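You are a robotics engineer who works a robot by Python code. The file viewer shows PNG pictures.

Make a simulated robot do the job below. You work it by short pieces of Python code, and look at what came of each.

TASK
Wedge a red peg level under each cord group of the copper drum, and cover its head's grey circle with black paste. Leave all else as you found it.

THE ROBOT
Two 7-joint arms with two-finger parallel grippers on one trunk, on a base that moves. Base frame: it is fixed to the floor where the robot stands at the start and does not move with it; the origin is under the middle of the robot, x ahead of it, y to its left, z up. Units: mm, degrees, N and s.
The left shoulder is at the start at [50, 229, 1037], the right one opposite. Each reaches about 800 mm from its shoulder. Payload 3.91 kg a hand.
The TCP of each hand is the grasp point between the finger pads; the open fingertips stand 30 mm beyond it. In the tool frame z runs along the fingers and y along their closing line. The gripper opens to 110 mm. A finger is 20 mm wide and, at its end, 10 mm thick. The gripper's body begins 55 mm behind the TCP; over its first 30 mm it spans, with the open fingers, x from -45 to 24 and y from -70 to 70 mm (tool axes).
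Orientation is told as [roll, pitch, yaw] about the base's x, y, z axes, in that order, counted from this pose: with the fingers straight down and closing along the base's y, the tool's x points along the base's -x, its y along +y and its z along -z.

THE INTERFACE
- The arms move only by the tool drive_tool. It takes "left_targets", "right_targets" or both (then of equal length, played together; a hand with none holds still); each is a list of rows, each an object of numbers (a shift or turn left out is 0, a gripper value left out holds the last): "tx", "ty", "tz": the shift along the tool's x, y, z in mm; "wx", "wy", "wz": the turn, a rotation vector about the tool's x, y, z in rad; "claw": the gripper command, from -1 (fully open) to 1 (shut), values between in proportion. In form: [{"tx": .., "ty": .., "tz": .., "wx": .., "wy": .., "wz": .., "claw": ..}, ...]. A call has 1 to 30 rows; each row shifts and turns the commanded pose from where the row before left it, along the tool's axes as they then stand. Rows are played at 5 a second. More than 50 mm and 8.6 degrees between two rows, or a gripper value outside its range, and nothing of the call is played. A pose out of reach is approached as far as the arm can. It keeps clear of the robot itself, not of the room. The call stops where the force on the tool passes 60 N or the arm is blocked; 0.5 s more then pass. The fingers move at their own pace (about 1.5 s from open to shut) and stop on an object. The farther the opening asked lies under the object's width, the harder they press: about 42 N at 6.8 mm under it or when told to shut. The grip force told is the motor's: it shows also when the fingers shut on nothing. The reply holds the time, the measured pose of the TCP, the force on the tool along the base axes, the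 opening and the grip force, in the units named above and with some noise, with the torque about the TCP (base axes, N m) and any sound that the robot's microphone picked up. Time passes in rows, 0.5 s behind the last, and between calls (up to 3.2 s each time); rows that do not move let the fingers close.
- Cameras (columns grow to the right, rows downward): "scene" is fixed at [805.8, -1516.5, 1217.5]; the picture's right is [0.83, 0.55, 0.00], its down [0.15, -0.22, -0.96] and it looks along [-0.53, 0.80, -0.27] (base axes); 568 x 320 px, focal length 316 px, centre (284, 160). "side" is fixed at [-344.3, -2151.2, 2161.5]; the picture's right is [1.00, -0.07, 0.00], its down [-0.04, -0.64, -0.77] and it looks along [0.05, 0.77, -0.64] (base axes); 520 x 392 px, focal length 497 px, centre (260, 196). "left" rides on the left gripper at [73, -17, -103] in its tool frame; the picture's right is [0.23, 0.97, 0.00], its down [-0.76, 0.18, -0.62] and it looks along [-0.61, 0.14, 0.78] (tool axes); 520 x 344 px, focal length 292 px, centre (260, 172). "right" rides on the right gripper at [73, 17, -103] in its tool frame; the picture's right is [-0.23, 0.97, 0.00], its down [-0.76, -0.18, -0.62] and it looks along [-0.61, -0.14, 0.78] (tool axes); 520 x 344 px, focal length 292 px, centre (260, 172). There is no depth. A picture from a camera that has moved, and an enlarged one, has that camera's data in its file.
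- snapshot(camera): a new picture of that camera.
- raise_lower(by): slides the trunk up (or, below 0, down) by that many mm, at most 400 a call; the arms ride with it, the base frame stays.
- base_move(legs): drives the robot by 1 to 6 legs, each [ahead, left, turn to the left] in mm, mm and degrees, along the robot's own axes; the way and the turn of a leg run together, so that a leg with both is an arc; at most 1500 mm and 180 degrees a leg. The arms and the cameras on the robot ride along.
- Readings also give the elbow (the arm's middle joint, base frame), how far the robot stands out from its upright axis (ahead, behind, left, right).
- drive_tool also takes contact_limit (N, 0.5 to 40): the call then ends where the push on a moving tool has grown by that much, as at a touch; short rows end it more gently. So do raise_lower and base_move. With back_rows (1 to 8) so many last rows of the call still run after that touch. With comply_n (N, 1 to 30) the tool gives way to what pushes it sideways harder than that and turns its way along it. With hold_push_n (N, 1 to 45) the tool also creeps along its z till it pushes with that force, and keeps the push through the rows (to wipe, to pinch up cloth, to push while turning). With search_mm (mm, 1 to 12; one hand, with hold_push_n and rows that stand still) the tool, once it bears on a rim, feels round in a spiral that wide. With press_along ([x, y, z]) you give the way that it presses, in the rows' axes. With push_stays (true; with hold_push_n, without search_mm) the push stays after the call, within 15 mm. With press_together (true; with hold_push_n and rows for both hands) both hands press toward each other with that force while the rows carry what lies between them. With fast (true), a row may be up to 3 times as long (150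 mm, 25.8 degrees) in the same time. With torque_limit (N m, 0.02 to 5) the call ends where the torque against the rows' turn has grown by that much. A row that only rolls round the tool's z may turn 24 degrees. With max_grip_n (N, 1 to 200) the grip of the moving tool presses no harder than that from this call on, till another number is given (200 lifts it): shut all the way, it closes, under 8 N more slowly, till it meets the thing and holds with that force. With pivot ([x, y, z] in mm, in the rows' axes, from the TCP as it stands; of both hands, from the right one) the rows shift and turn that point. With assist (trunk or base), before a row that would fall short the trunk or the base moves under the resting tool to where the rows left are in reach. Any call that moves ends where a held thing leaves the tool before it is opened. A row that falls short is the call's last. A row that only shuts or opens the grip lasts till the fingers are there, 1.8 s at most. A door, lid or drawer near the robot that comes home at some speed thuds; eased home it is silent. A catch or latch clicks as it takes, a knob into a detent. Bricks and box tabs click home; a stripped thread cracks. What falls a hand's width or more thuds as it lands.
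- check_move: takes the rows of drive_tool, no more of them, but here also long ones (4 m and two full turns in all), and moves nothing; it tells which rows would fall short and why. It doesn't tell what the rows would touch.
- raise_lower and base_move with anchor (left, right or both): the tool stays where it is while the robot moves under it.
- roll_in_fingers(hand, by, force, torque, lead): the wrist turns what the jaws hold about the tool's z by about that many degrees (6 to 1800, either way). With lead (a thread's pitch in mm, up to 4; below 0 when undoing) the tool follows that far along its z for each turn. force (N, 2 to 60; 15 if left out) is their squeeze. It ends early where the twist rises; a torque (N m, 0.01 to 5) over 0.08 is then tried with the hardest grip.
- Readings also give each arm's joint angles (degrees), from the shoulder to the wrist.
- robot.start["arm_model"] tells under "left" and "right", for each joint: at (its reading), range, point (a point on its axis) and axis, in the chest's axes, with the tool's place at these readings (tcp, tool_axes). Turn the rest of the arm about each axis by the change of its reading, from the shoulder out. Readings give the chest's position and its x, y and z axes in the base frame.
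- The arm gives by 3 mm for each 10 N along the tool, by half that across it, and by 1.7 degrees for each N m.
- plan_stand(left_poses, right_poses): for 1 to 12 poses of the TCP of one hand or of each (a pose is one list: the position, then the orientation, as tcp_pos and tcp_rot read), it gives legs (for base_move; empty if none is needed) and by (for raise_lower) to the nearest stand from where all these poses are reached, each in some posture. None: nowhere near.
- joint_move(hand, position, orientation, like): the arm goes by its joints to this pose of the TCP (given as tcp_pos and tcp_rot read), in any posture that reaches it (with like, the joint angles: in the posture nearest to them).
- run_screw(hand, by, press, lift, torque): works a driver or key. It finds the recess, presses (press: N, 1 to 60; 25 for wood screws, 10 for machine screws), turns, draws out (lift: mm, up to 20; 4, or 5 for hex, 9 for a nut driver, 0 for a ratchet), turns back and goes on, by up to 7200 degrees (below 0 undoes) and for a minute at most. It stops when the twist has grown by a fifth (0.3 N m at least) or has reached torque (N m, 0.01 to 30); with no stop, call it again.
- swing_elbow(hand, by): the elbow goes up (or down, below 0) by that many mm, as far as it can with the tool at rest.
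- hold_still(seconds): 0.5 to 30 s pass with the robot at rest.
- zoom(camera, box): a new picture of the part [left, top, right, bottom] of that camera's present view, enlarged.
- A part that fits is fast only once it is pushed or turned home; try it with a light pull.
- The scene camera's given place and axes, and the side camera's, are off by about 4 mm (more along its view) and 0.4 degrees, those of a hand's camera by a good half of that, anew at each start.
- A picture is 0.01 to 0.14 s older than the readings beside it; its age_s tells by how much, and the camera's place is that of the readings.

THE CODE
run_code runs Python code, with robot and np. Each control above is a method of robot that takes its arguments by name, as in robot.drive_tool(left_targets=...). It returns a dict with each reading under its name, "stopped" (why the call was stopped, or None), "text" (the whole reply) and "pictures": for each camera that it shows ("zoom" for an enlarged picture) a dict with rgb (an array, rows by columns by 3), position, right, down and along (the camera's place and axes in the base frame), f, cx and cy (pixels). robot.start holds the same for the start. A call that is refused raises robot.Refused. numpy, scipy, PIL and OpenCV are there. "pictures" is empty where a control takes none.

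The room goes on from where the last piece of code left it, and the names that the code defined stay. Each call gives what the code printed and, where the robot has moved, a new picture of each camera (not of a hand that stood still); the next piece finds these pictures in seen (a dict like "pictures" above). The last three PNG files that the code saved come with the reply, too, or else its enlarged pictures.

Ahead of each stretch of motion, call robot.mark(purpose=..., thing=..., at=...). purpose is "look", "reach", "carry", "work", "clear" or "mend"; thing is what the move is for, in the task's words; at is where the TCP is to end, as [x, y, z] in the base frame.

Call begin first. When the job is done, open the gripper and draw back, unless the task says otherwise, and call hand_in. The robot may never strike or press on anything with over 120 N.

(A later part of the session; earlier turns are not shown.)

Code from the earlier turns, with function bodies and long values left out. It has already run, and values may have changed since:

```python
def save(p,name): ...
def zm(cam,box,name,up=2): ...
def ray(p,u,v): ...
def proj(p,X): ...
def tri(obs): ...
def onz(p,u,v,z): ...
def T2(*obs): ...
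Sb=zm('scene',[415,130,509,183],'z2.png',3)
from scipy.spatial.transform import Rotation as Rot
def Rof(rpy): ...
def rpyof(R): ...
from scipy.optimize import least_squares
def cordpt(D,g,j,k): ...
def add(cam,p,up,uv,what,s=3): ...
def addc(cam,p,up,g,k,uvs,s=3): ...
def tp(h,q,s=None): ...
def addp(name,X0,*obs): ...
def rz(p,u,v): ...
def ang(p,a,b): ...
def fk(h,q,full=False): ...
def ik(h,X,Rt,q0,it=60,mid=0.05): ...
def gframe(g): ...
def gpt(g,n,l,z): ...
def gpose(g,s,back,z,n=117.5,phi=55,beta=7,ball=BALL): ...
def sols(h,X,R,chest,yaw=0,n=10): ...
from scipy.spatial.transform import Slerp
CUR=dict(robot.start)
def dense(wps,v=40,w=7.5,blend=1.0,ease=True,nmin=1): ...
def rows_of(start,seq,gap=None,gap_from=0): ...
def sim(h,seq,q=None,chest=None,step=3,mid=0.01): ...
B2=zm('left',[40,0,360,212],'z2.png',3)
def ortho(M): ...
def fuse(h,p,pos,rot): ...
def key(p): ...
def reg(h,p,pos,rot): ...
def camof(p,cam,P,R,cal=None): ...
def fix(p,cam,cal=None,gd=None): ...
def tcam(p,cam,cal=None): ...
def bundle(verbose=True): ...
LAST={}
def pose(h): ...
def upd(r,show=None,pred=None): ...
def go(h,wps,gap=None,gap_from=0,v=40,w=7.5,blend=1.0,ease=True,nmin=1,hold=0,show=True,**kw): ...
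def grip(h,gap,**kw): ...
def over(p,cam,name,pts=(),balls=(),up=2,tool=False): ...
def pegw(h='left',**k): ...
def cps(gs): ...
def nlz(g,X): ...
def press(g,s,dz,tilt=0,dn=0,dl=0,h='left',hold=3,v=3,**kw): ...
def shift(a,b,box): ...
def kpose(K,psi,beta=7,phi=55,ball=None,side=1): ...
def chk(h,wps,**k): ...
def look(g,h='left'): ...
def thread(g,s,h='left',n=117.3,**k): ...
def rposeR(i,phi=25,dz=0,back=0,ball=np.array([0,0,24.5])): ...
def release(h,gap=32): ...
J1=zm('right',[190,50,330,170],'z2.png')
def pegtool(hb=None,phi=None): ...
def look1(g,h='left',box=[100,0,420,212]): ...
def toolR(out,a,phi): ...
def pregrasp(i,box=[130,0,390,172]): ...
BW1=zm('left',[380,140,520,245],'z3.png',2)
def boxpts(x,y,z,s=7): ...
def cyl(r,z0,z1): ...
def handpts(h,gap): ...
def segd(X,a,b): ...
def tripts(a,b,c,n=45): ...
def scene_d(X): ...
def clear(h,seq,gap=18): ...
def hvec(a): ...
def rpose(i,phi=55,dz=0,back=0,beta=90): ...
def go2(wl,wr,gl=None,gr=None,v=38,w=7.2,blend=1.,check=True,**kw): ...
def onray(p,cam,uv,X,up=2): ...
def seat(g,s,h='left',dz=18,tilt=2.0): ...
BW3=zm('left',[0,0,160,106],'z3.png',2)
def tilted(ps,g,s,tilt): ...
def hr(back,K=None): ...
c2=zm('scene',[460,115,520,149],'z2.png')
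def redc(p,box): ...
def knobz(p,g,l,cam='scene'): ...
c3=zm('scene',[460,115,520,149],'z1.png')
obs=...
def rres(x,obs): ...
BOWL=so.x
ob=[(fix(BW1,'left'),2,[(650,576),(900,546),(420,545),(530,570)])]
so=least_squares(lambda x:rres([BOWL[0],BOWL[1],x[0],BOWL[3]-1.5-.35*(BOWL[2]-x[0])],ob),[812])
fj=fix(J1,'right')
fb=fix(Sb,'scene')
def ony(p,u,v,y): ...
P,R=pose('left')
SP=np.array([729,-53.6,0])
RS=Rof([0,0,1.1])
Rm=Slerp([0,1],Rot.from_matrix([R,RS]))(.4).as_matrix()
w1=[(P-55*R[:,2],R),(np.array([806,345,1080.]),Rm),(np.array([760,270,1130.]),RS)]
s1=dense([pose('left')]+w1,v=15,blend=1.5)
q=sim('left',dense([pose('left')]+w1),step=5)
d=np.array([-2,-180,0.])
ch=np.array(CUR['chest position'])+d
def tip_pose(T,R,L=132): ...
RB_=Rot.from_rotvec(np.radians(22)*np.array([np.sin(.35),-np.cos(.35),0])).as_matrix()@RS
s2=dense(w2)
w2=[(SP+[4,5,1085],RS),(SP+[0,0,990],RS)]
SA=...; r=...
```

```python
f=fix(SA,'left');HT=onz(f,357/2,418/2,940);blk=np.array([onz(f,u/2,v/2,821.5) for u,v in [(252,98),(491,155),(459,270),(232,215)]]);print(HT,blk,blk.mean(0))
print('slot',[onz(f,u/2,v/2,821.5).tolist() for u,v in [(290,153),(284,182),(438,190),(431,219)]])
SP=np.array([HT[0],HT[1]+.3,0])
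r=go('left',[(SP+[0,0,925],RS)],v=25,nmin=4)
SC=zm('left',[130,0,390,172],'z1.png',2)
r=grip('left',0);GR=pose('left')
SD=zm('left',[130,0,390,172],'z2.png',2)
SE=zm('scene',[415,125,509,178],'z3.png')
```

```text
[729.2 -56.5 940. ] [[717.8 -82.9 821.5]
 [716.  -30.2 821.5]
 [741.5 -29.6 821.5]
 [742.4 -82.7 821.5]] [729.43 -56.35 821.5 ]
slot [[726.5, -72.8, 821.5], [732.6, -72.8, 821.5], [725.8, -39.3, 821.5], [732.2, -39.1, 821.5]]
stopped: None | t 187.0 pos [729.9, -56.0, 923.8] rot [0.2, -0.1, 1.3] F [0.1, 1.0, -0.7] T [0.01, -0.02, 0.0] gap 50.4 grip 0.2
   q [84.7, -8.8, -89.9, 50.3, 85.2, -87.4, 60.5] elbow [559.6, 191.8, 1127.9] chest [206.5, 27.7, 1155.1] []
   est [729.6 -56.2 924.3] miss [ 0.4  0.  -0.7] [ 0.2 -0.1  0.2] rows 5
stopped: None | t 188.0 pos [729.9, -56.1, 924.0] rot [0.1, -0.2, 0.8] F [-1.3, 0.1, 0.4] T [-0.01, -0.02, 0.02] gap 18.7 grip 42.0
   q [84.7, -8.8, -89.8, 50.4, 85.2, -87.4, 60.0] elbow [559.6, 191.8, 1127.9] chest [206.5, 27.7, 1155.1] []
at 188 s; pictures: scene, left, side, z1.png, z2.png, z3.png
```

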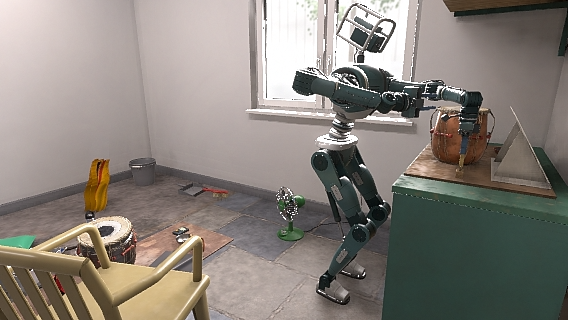

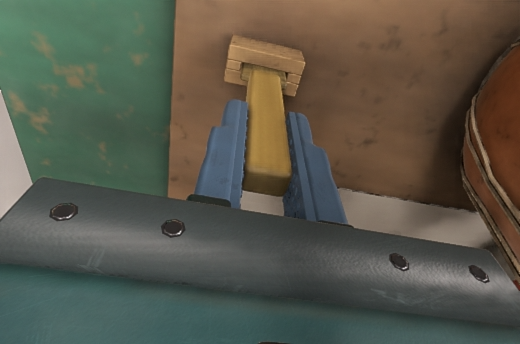

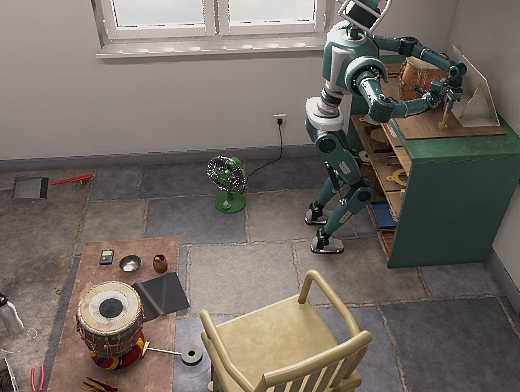

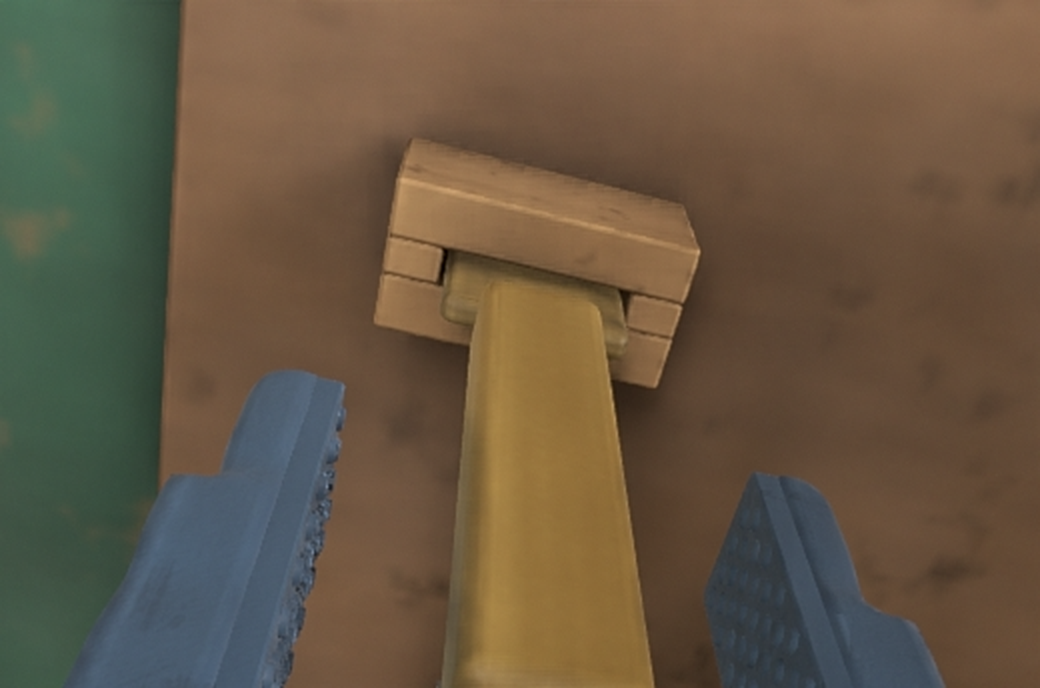

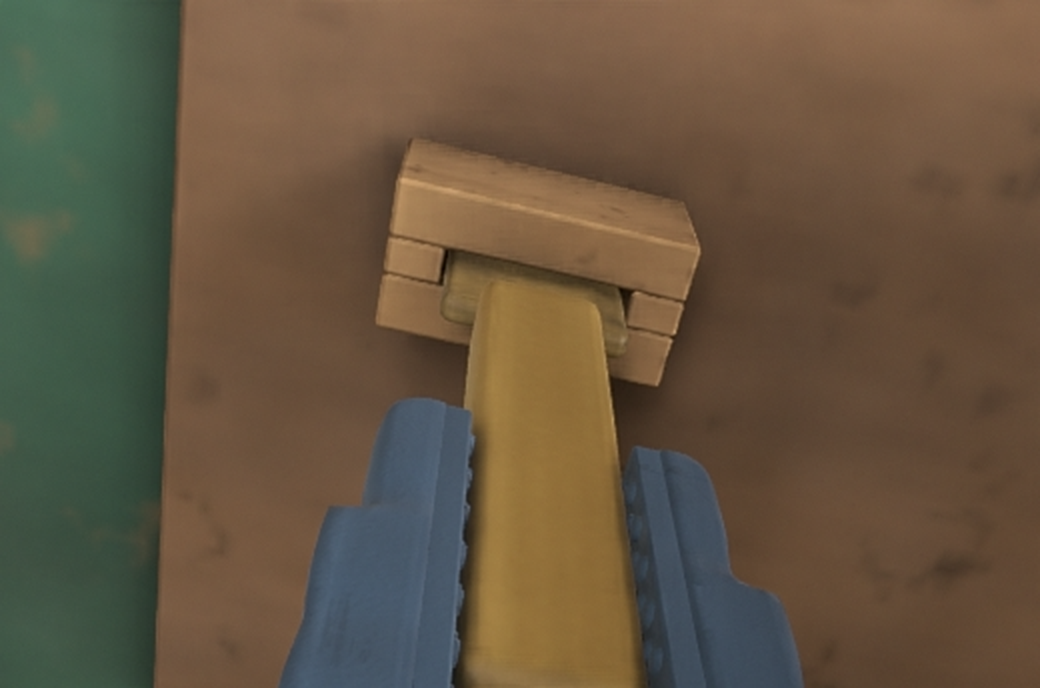

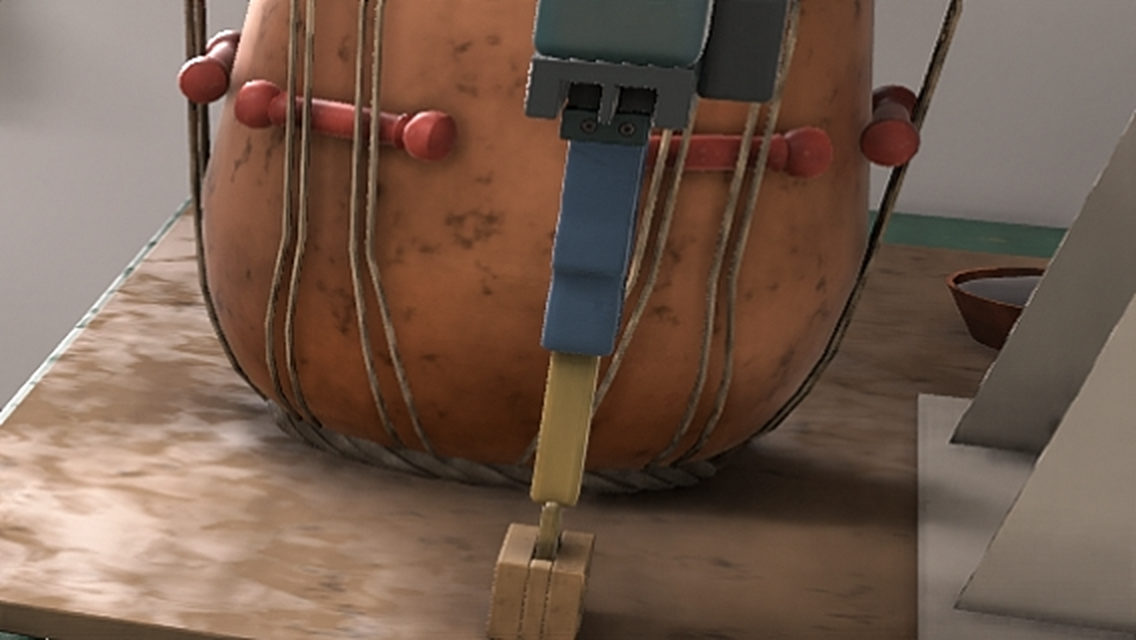

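```python
RT=Rof([0,-25,0]);print(RT[:,2])
robot.mark(purpose='carry',thing='spatula for the black paste',at=tip_pose([889,515,803],RT)[0].round().tolist())
P,R=pose('left')
r=go('left',[(P+[0,0,42],R)],v=16,ease=False);UP=pose('left')
SF=zm('left',[190,0,350,106],'z1.png',2)
SG=zm('scene',[430,140,490,174],'z2.png')
SH=zm('right',[0,60,160,166],'z3.png')
```

```text
[ 0.42  0.   -0.91]
stopped: None | t 189.0 pos [730.5, -56.4, 965.7] rot [0.1, -0.2, 0.8] F [0.1, 0.3, -0.4] T [-0.02, -0.02, 0.01] gap 18.7 grip 42.2
   q [88.4, -8.6, -86.9, 50.9, 86.4, -91.6, 60.2] elbow [559.3, 191.0, 1148.4] chest [206.4, 27.7, 1155.1] []
   est [730.1 -56.4 966.1] miss [ 0.1 -0.1 -0.3] [-0. -0.  0.] rows 3
at 189 s; pictures: scene, left, side, z1.png, z2.png, z3.png
```

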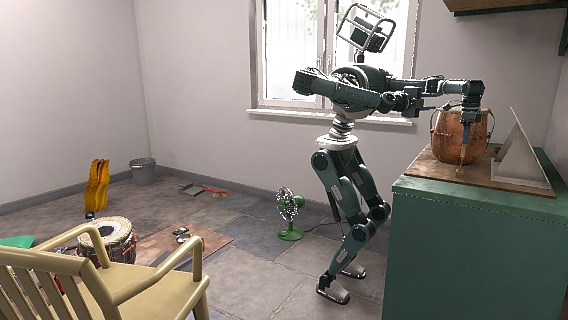

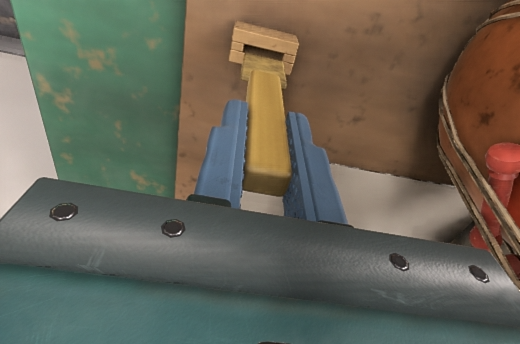

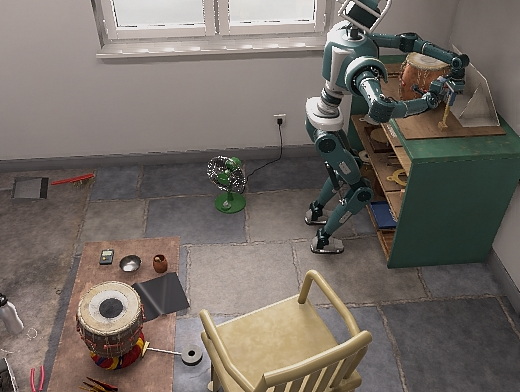

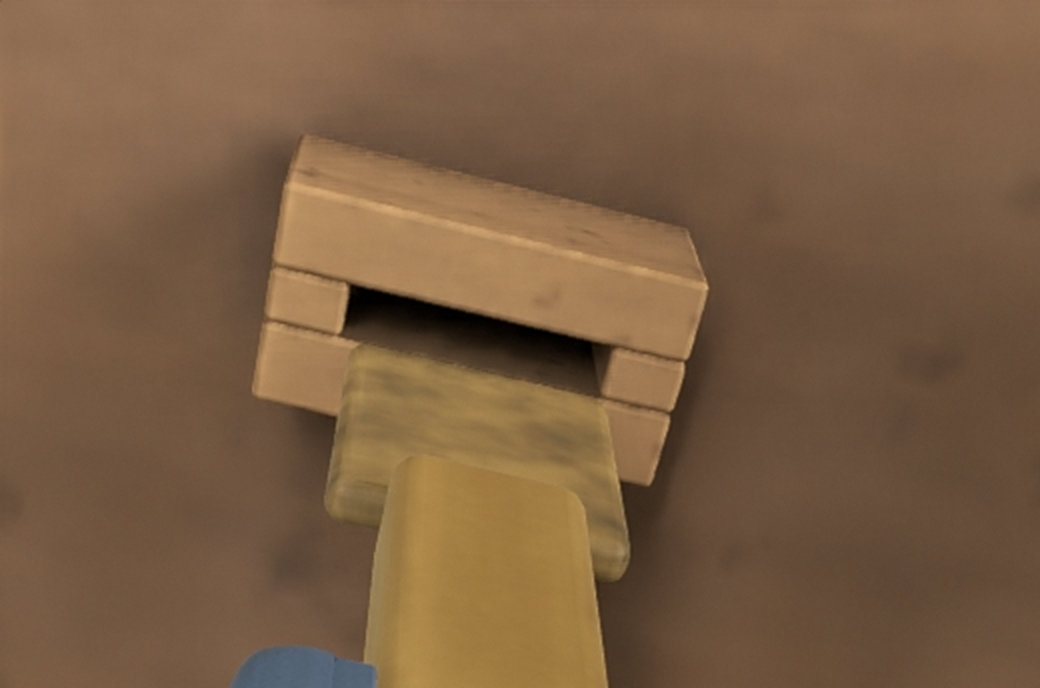

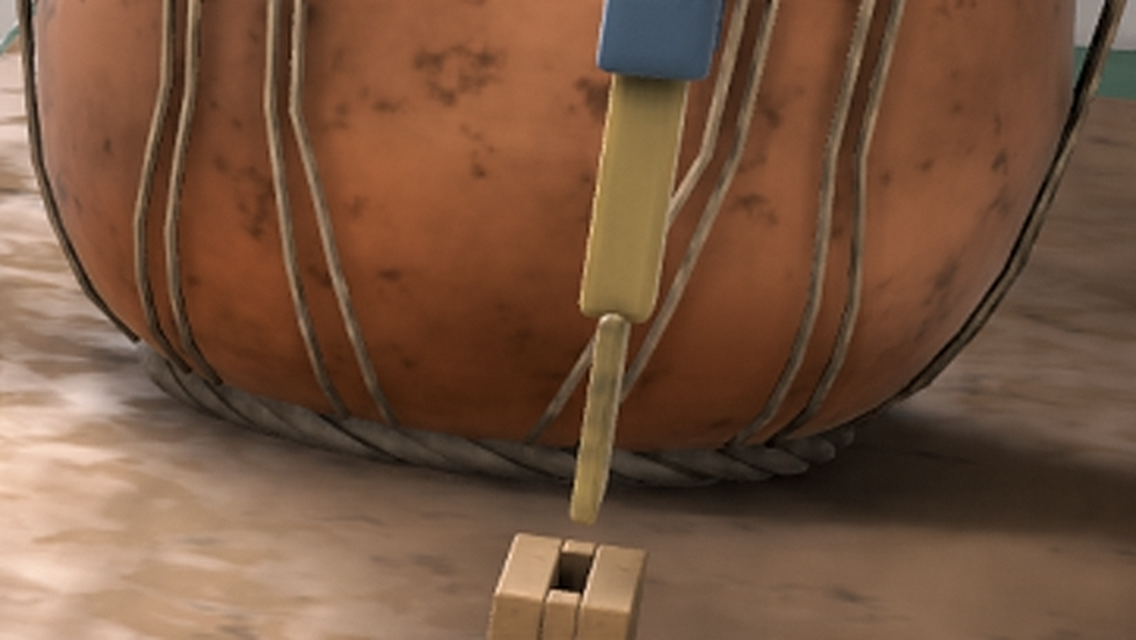

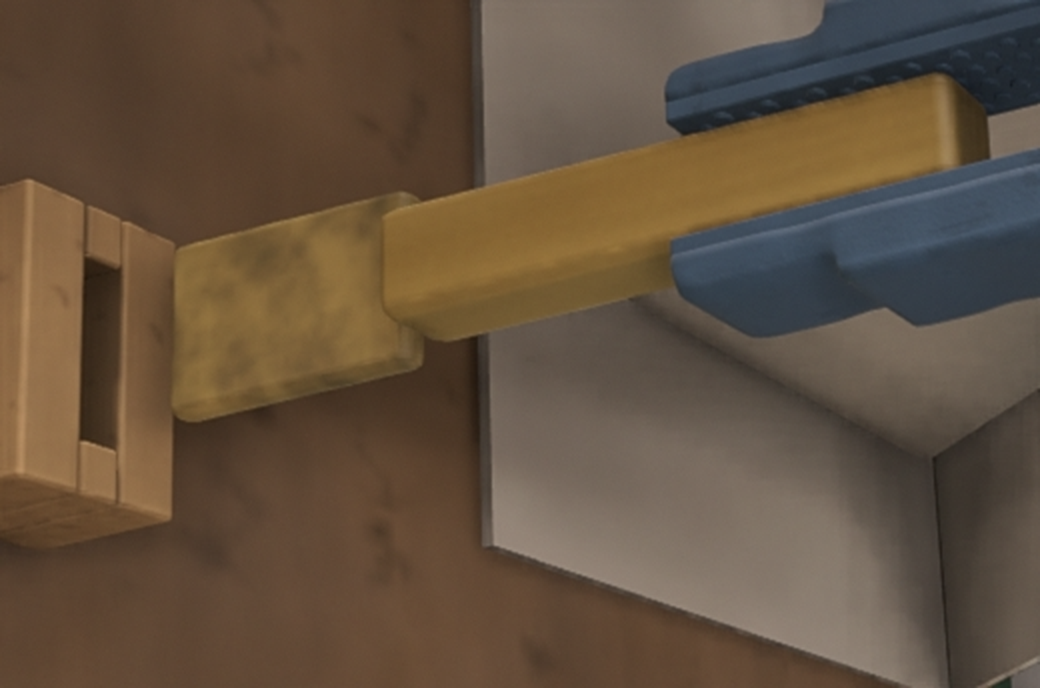

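```python
P,R=pose('left');tp_=ony(fix(SG,'scene'),582/2,522/2,-71);print(tp_,R.T@(tp_-P))
ft=tcam(SF,'left');L=float((R.T@(tp_-P))[2])
print([onz(ft,u/2,v/2,L-1).tolist() for u,v in [(351,342),(606,402)]])
def tip_pose(T,R): return np.array(T,float)-L*R[:,2],R
def tipw(): P,R=pose('left');return P+L*R[:,2]
_hp0=handpts
def handpts(h,gap):
    o=_hp0(h,gap)
    if h=='left': o['blade']=boxpts((-3,3),(-16,16),(30,L),5)
    return o
SPAT=False
BC=np.array([BOWL[0],BOWL[1],0])
w=[tip_pose([738,-50,960],Rof([0,-9,0])),tip_pose([770,10,1095],Rof([0,-22,0])),tip_pose([790,350,1095],RT),tip_pose([850,485,980],RT),tip_pose(BC+[-6,0,840],RT)]
clear('left',dense([pose('left')]+w,v=16,blend=2.5));sim('left',dense([pose('left')]+w),step=4)
if chk('left',w+[tip_pose(BC+[8,0,795],RT)]) and 125<L<137:
    r=go('left',w,v=42);print(tipw())
    SI=zm('left',[130,0,390,172],'z1.png',2);over(SI,'left','z1.png',pts=[BC+[BOWL[3]*np.cos(t),BOWL[3]*np.sin(t),BOWL[2]] for t in np.linspace(0,6.28,13)]+[BC+[0,0,811.4]])
```

```text
[730.1 -71.  835.4] [  0.76 -14.86 130.66]
[[3.0, -15.7, 129.7], [3.2, 15.4, 129.7]]
clear left 61 {}
0 [728. -55. 990.] [ 91.  -7. -86.  55.  86. -93.  62.] err 0.0 marg 16 elbow [ 561.  198. 1160.] wrist [ 721.  -56. 1180.]
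4 [ 719.  -24. 1142.] [106.   1. -81.  67.  88. -99.  67.] err 0.0 marg 16 elbow [ 553.  240. 1246.] wrist [ 672.  -24. 1326.]
8 [ 724.   86. 1215.] [ 114.   19.  -80.   81.   90. -100.   62.] err 0.0 marg 15 elbow [ 529.  338. 1281.] wrist [ 651.   86. 1391.]
12 [ 731.  245. 1214.] [114.  42. -80.  90.  90. -99.  48.] err 0.0 marg 16 elbow [ 478.  450. 1256.] wrist [ 653.  245. 1388.]
16 [ 752.  388. 1180.] [108.  57. -79.  85.  86. -94.  27.] err 0.0 marg 21 elbow [ 431.  506. 1216.] wrist [ 672.  388. 1352.]
20 [ 800.  486. 1073.] [ 93.  60. -78.  69.  82. -80.   9.] err 0.0 marg 35 elbow [ 430.  514. 1170.] wrist [ 719.  486. 1245.]
24 [828. 515. 958.] [ 79.  55. -74.  57.  80. -67.   1.] err 0.0 marg 48 elbow [ 448.  499. 1122.] wrist [ 748.  515. 1131.]
check: every row is in reach
stopped: None | t 194.4 pos [824.5, 516.2, 956.1] rot [-0.3, -25.0, 0.2] F [-0.2, 0.3, 1.1] T [0.0, 0.0, 0.01] gap 18.7 grip 41.4
   q [80.0, 56.0, -78.2, 58.1, 82.9, -64.9, 1.7] elbow [442.5, 505.8, 1134.2] chest [205.6, 28.6, 1158.1] []
   est [824.8 515.6 956.3] miss [-3.4  1.  -2.1] [-0.2 -0.1  0.1] rows 24
[880.21 515.32 837.95]
at 194 s; pictures: scene, left, side, z1.png
```

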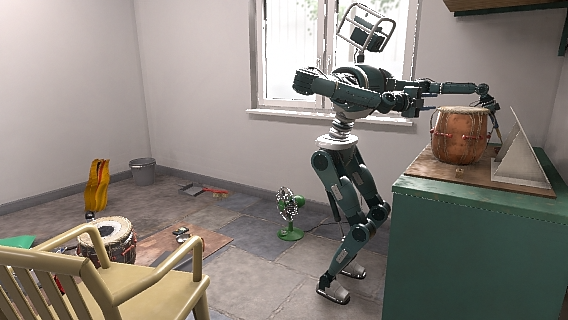

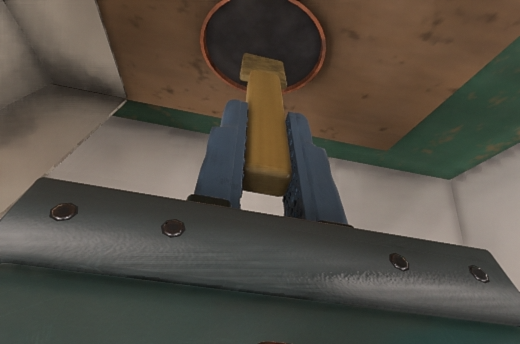

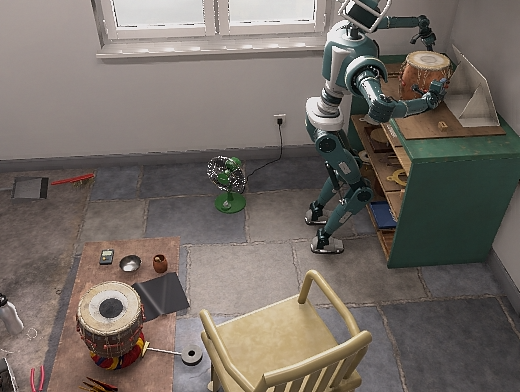

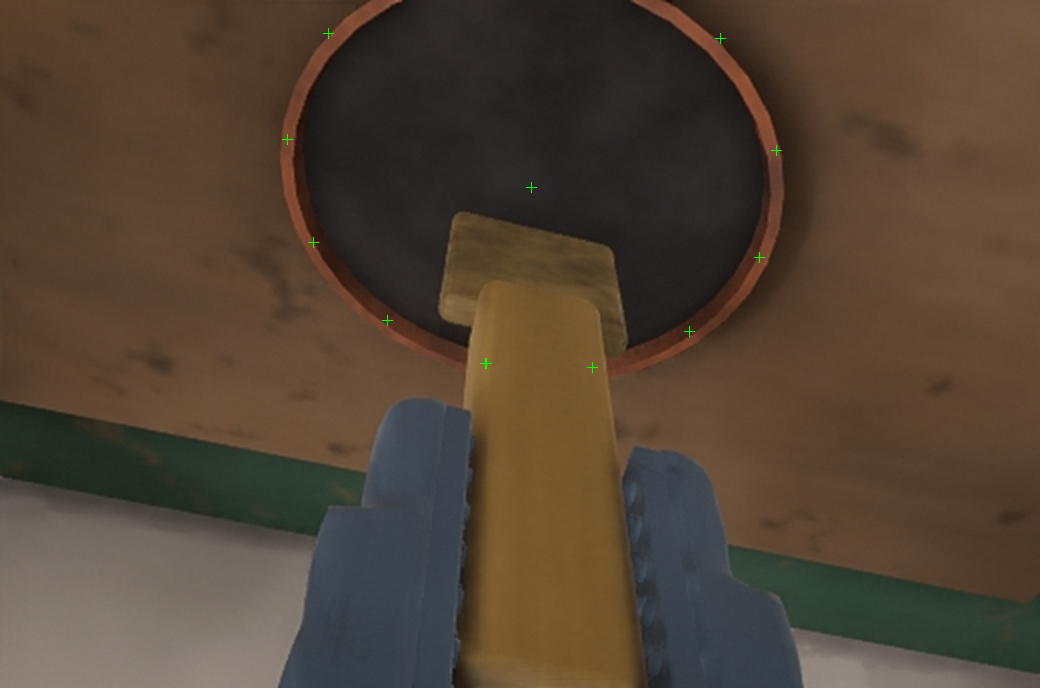

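```python
robot.mark(purpose='work',thing='black paste',at=tip_pose(BC+[0,0,801],RT)[0].round().tolist())
r=go('left',[tip_pose(BC+[-4,0,802],RT),tip_pose(BC+[12,0,801],RT)],v=5,ease=False,contact_limit=3);print(tipw())
S1=zm('left',[190,0,350,106],'z1.png',2)
r=go('left',[tip_pose(BC+[0,0,840],RT)],v=16,ease=False);print(tipw())
S2=zm('left',[190,0,350,106],'z2.png',2)
```

```text
stopped: stopped in row 6 (left hand): the force on the tool changed by as much as was asked; the commanded pose now lies on the row's line, as far along as the tool got | t 196.1 pos [828.5, 514.5, 936.8] rot [-0.4, -25.1, 0.2] F [-0.4, 0.2, 0.1] T [0.0, -0.04, -0.02] gap 18.7 grip 41.8
   q [77.8, 54.9, -77.9, 56.4, 82.8, -62.7, 1.1] elbow [448.6, 499.3, 1121.1] chest [205.6, 28.5, 1158.1] []
   est [828.1 514.  937.3] miss [-18.2  -0.6  17.9] [-0.3 -0.2  0.1] rows 11
[883.7  513.51 819.04]
stopped: None | t 196.8 pos [834.0, 516.2, 957.3] rot [0.1, -24.9, 0.1] F [0.5, -0.4, 0.7] T [0.01, 0.02, 0.0] gap 18.7 grip 41.5
   q [80.2, 53.7, -77.3, 54.7, 82.2, -65.6, 0.4] elbow [453.6, 494.3, 1128.0] chest [205.6, 28.6, 1158.1] []
   est [833.9 515.2 957.6] miss [-0.3  0.6 -0.8] [0.1 0.1 0.1] rows 2
[889.03 515.55 839.11]
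at 197 s; pictures: scene, left, side, z1.png, z2.png
```

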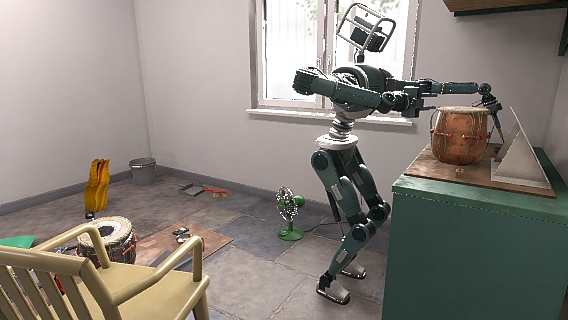

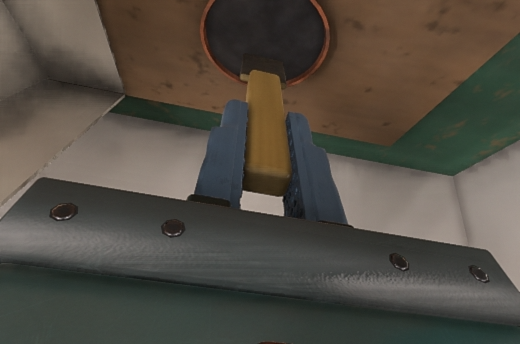

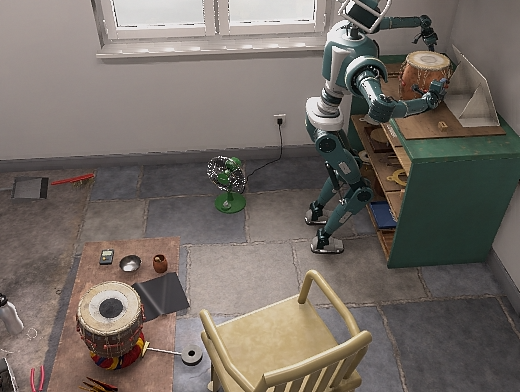

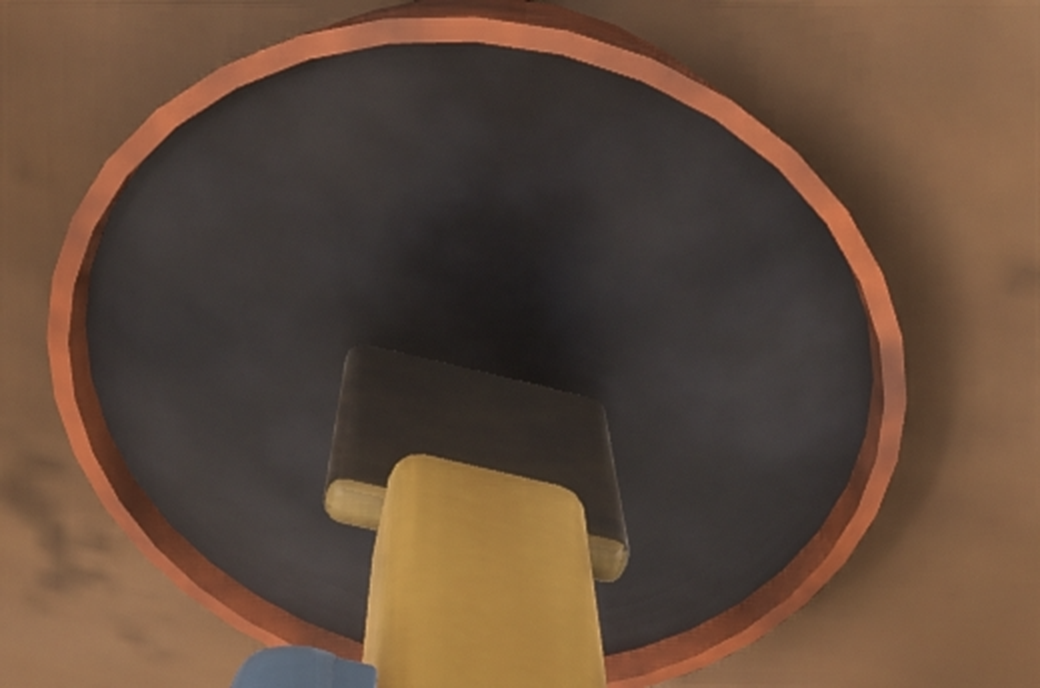

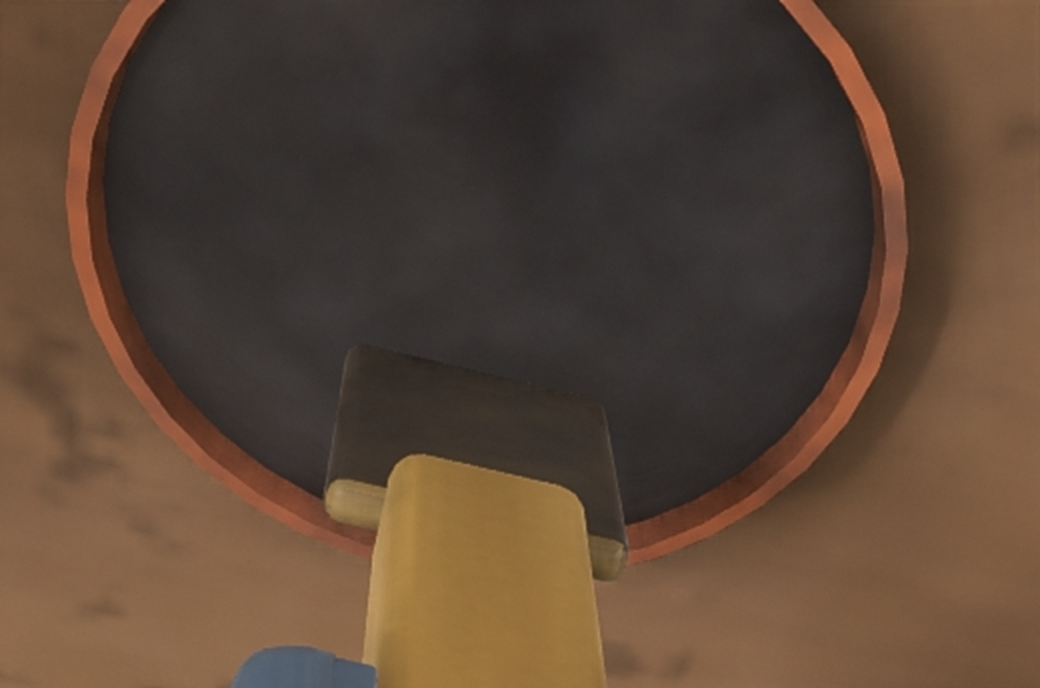

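```python
print(pose('left'), tipw())
a=robot.snapshot(camera='left'); b=robot.snapshot(camera='scene'); c=robot.snapshot(camera='side')
from PIL import Image
for r,k,n in [(a,'left','z1.png'),(b,'scene','z2.png'),(c,'side','z3.png')]:
    im=Image.fromarray(r['pictures'][k]['rgb']); im.resize((im.width*2,im.height*2),Image.LANCZOS).save(n)
```

```text
(array([833.95, 515.23, 957.59]), array([[-0.91, -0.  ,  0.42],
       [-0.  ,  1.  ,  0.  ],
       [-0.42,  0.  , -0.91]])) [889.03 515.55 839.11]
at 197 s; pictures: z1.png, z2.png, z3.png
```

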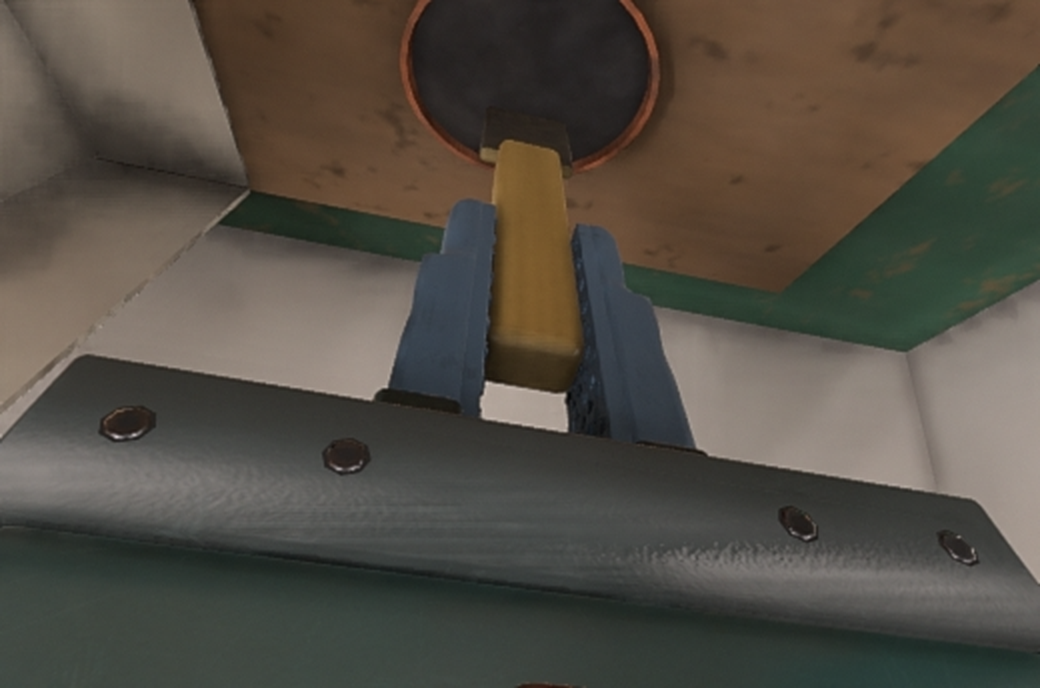

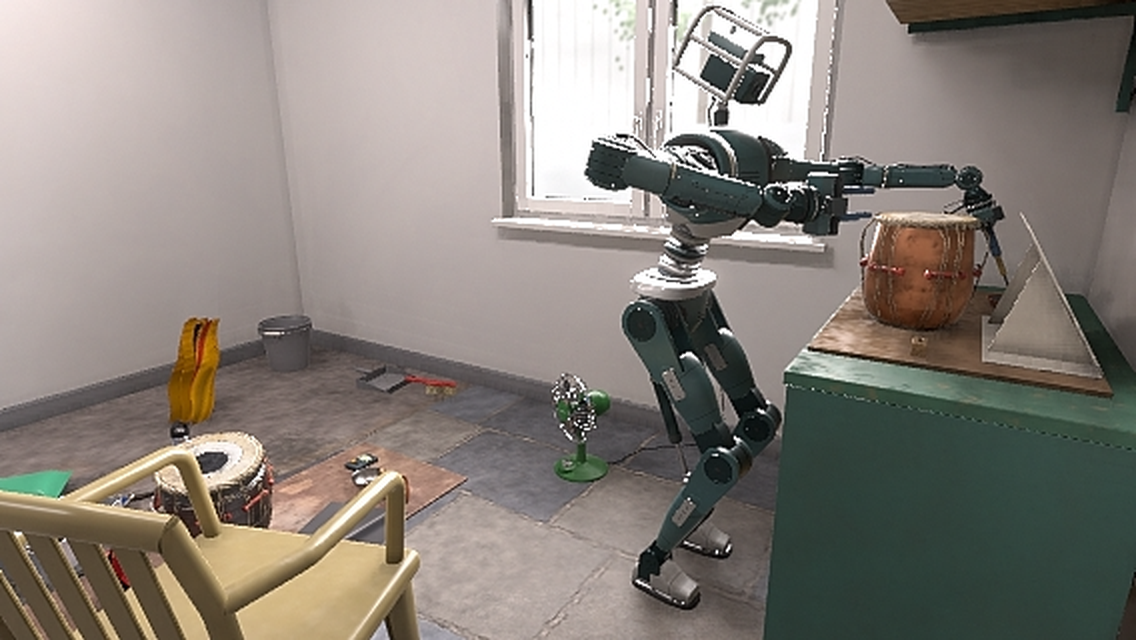

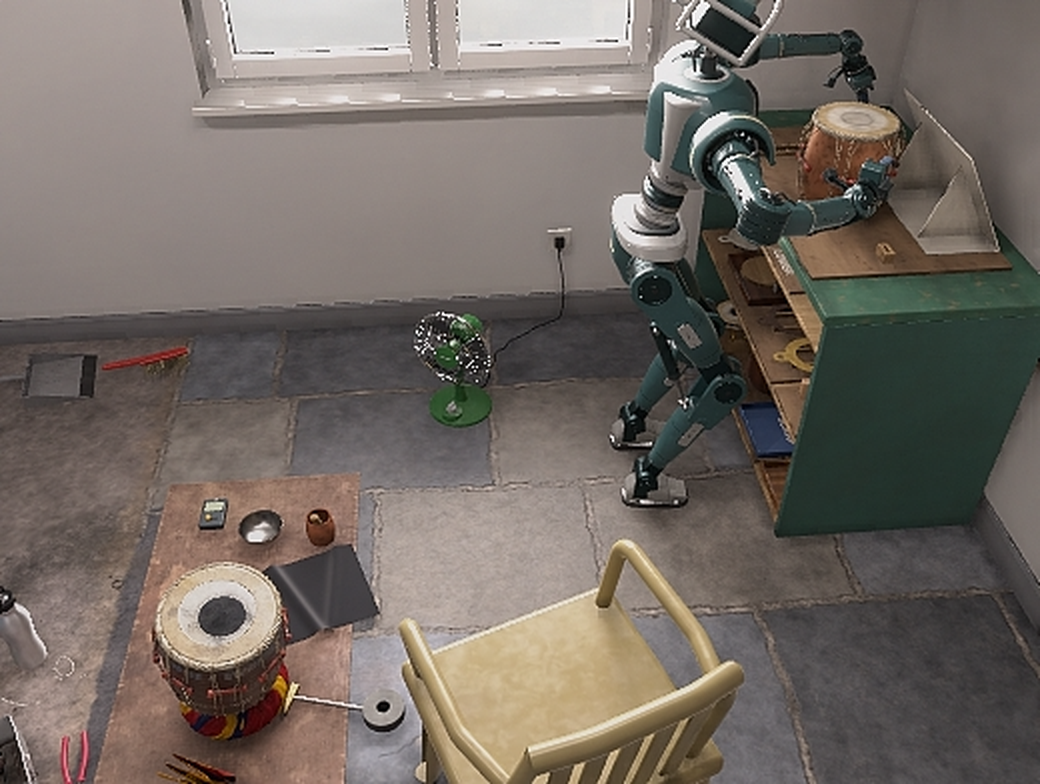

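```python
HC=np.array([689,203.7,1051.])
wps=[tip_pose([860,495,960],RT),tip_pose([790,370,1095],RT),tip_pose([722,215,1085],RT),tip_pose([720,203.7,1066],RT)]
chk('left',wps)
seq=dense([pose('left')]+wps);clear('left',seq,18)
try: print(sim('left',seq))
except Exception as e: print(e)
chk('left',wps+[tip_pose(HC+[38,0,0],RT),tip_pose(HC+[0,26,0],RT),tip_pose(HC+[-38,0,0],RT),tip_pose(HC+[0,-26,0],RT)])
H0=zm('side',[380,35,466,100],'z1.png',2)
r=robot.snapshot(camera='right');im=Image.fromarray(r['pictures']['right']['rgb']); im.resize((im.width*2,im.height*2),Image.LANCZOS).save('z2.png')
B1=zm('left',[210,30,320,103],'z3.png',2)
```

```text
check: every row is in reach
clear left 15 {('blade', 'shell'): (12.7, 14)}
0 [829. 512. 979.] [ 82.  55. -75.  57.  81. -69.   2.] err 0.0 marg 46 elbow [ 449.  500. 1135.] wrist [ 749.  511. 1152.]
3 [ 800.  484. 1082.] [ 90.  58. -71.  69.  79. -83.   9.] err 0.0 marg 32 elbow [ 434.  512. 1164.] wrist [ 720.  484. 1254.]
6 [ 761.  417. 1162.] [ 98.  58. -69.  82.  80. -96.  22.] err 0.0 marg 19 elbow [ 434.  510. 1190.] wrist [ 681.  417. 1334.]
9 [ 719.  334. 1208.] [ 105.   54.  -69.   93.   85. -103.   37.] err 0.0 marg 12 elbow [ 446.  496. 1217.] wrist [ 639.  334. 1381.]
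12 [ 677.  235. 1199.] [ 108.   47.  -73.  105.   89. -103.   57.] err 0.0 marg 12 elbow [ 468.  471. 1235.] wrist [ 596.  235. 1371.]
14 [ 665.  204. 1184.] [ 110.   44.  -76.  109.   90. -101.   64.] err 0.0 marg 14 elbow [ 476.  460. 1242.] wrist [ 585.  204. 1357.]
[ 109.56   44.12  -75.66  108.71   89.67 -101.24   64.06]
check: every row is in reach
at 197 s; pictures: scene, side, z1.png, z2.png, z3.png
```

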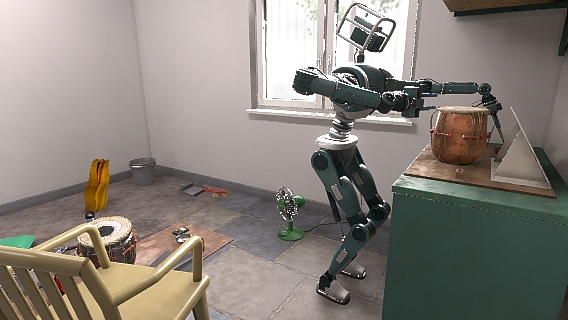

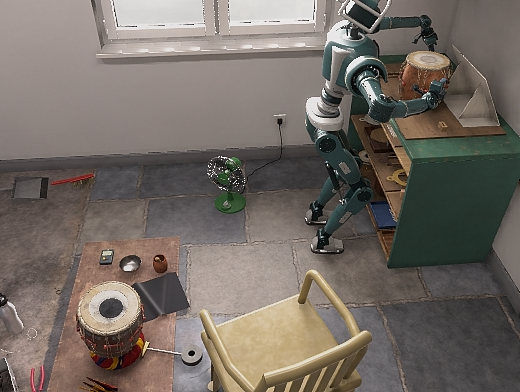

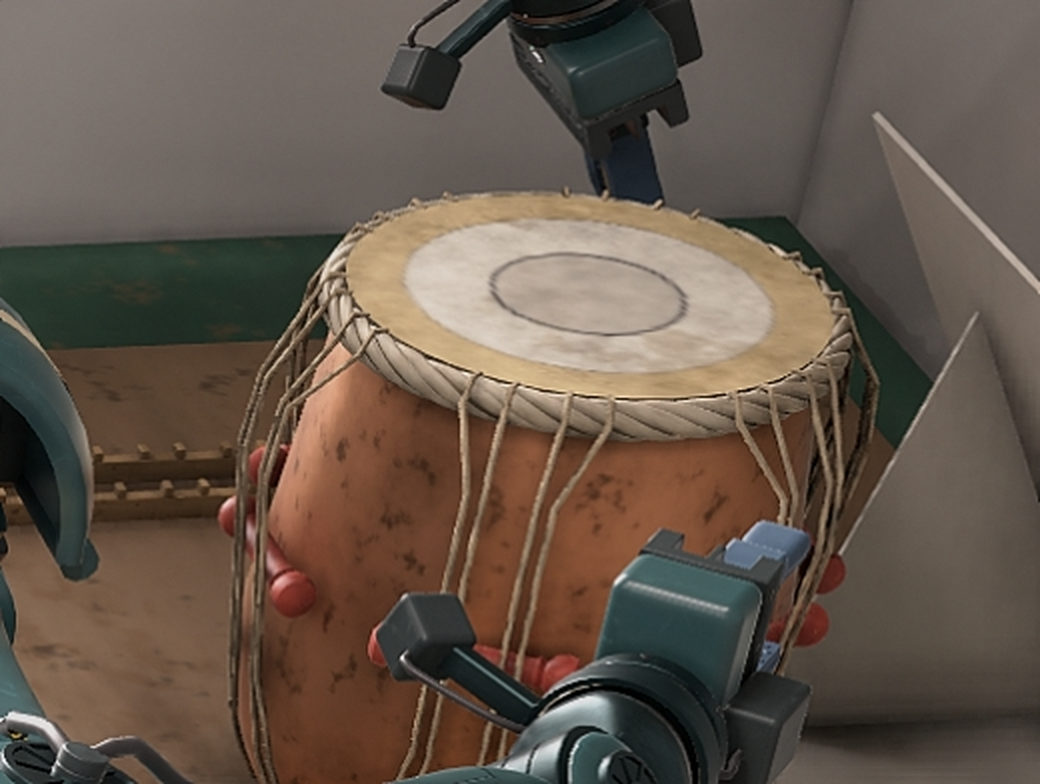

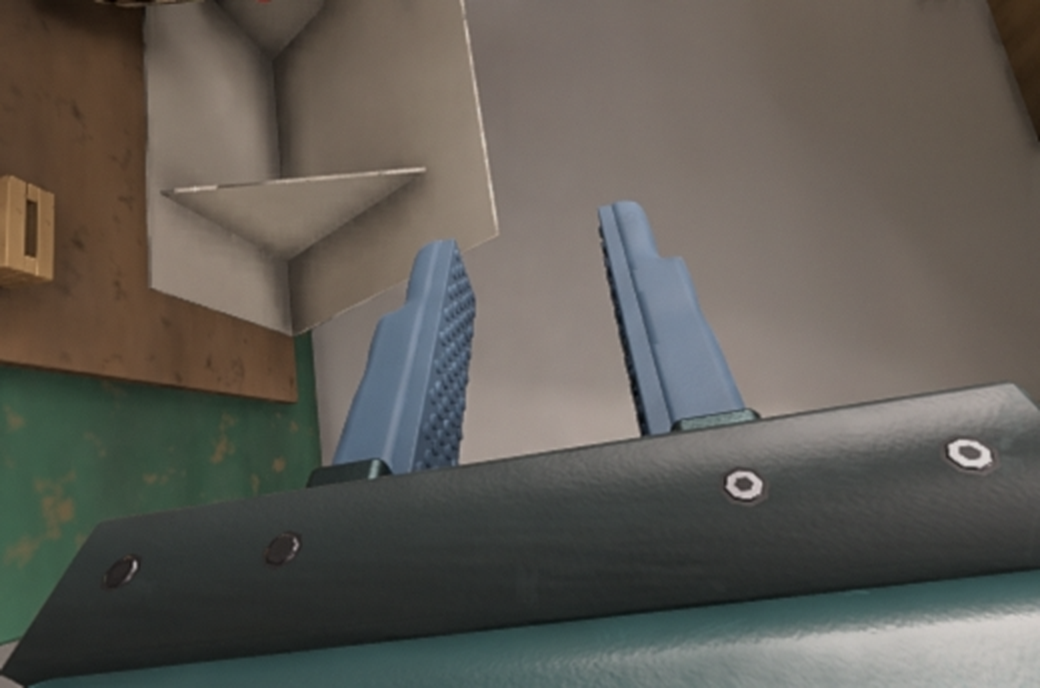

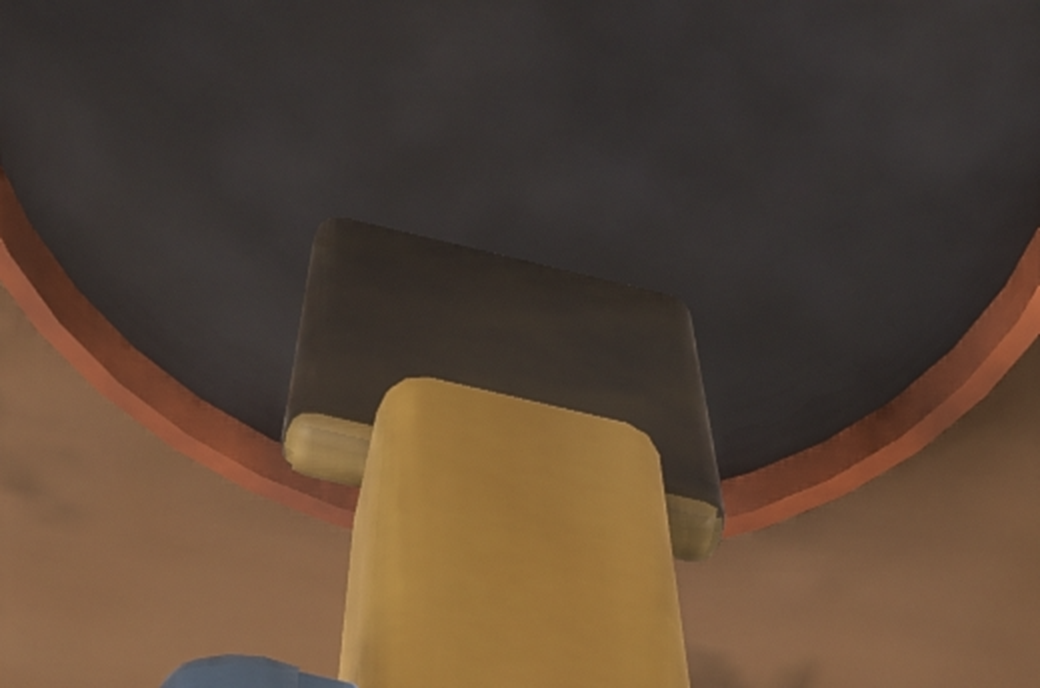

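```python
wps=[tip_pose([860,495,960],RT),tip_pose([790,370,1095],RT),tip_pose([724,220,1088],RT),tip_pose([720,203.7,1064],RT)]
robot.mark(purpose='carry',thing='black paste',at=wps[-1][0].round(0).tolist())
r=go('left',wps)
print(tipw())
circ=[HC+41*np.array([np.cos(t),np.sin(t),0]) for t in np.linspace(0,2*np.pi,17)[:-1]]
P,R=pose('left');T=tipw()
tp=[T+s*15.5*R[:,1] for s in(-1,0,1)]
over(LAST['left'],'left','z1.png',pts=circ+tp)
p=zm('side',[392,35,466,91],'z2.png');over(p,'side','z2.png',pts=circ+tp)
p=zm('scene',[430,85,500,124],'z3.png');over(p,'scene','z3.png',pts=circ+tp)
```

```text
stopped: None | t 200.2 pos [666.5, 202.8, 1181.8] rot [0.3, -25.0, 0.1] F [0.3, -1.0, 0.1] T [-0.03, 0.03, -0.02] gap 18.7 grip 42.3
   q [106.5, 43.4, -72.3, 108.8, 87.8, -103.4, 64.3] elbow [484.8, 459.1, 1229.9] chest [205.6, 28.6, 1158.3] []
   est [ 665.9  202.7 1182.7] miss [ 1.1 -1.   0.3] [ 0.2 -0.   0.1] rows 15
[ 721.24  203.31 1064.38]
at 200 s; pictures: scene, left, side, z1.png, z2.png, z3.png
```

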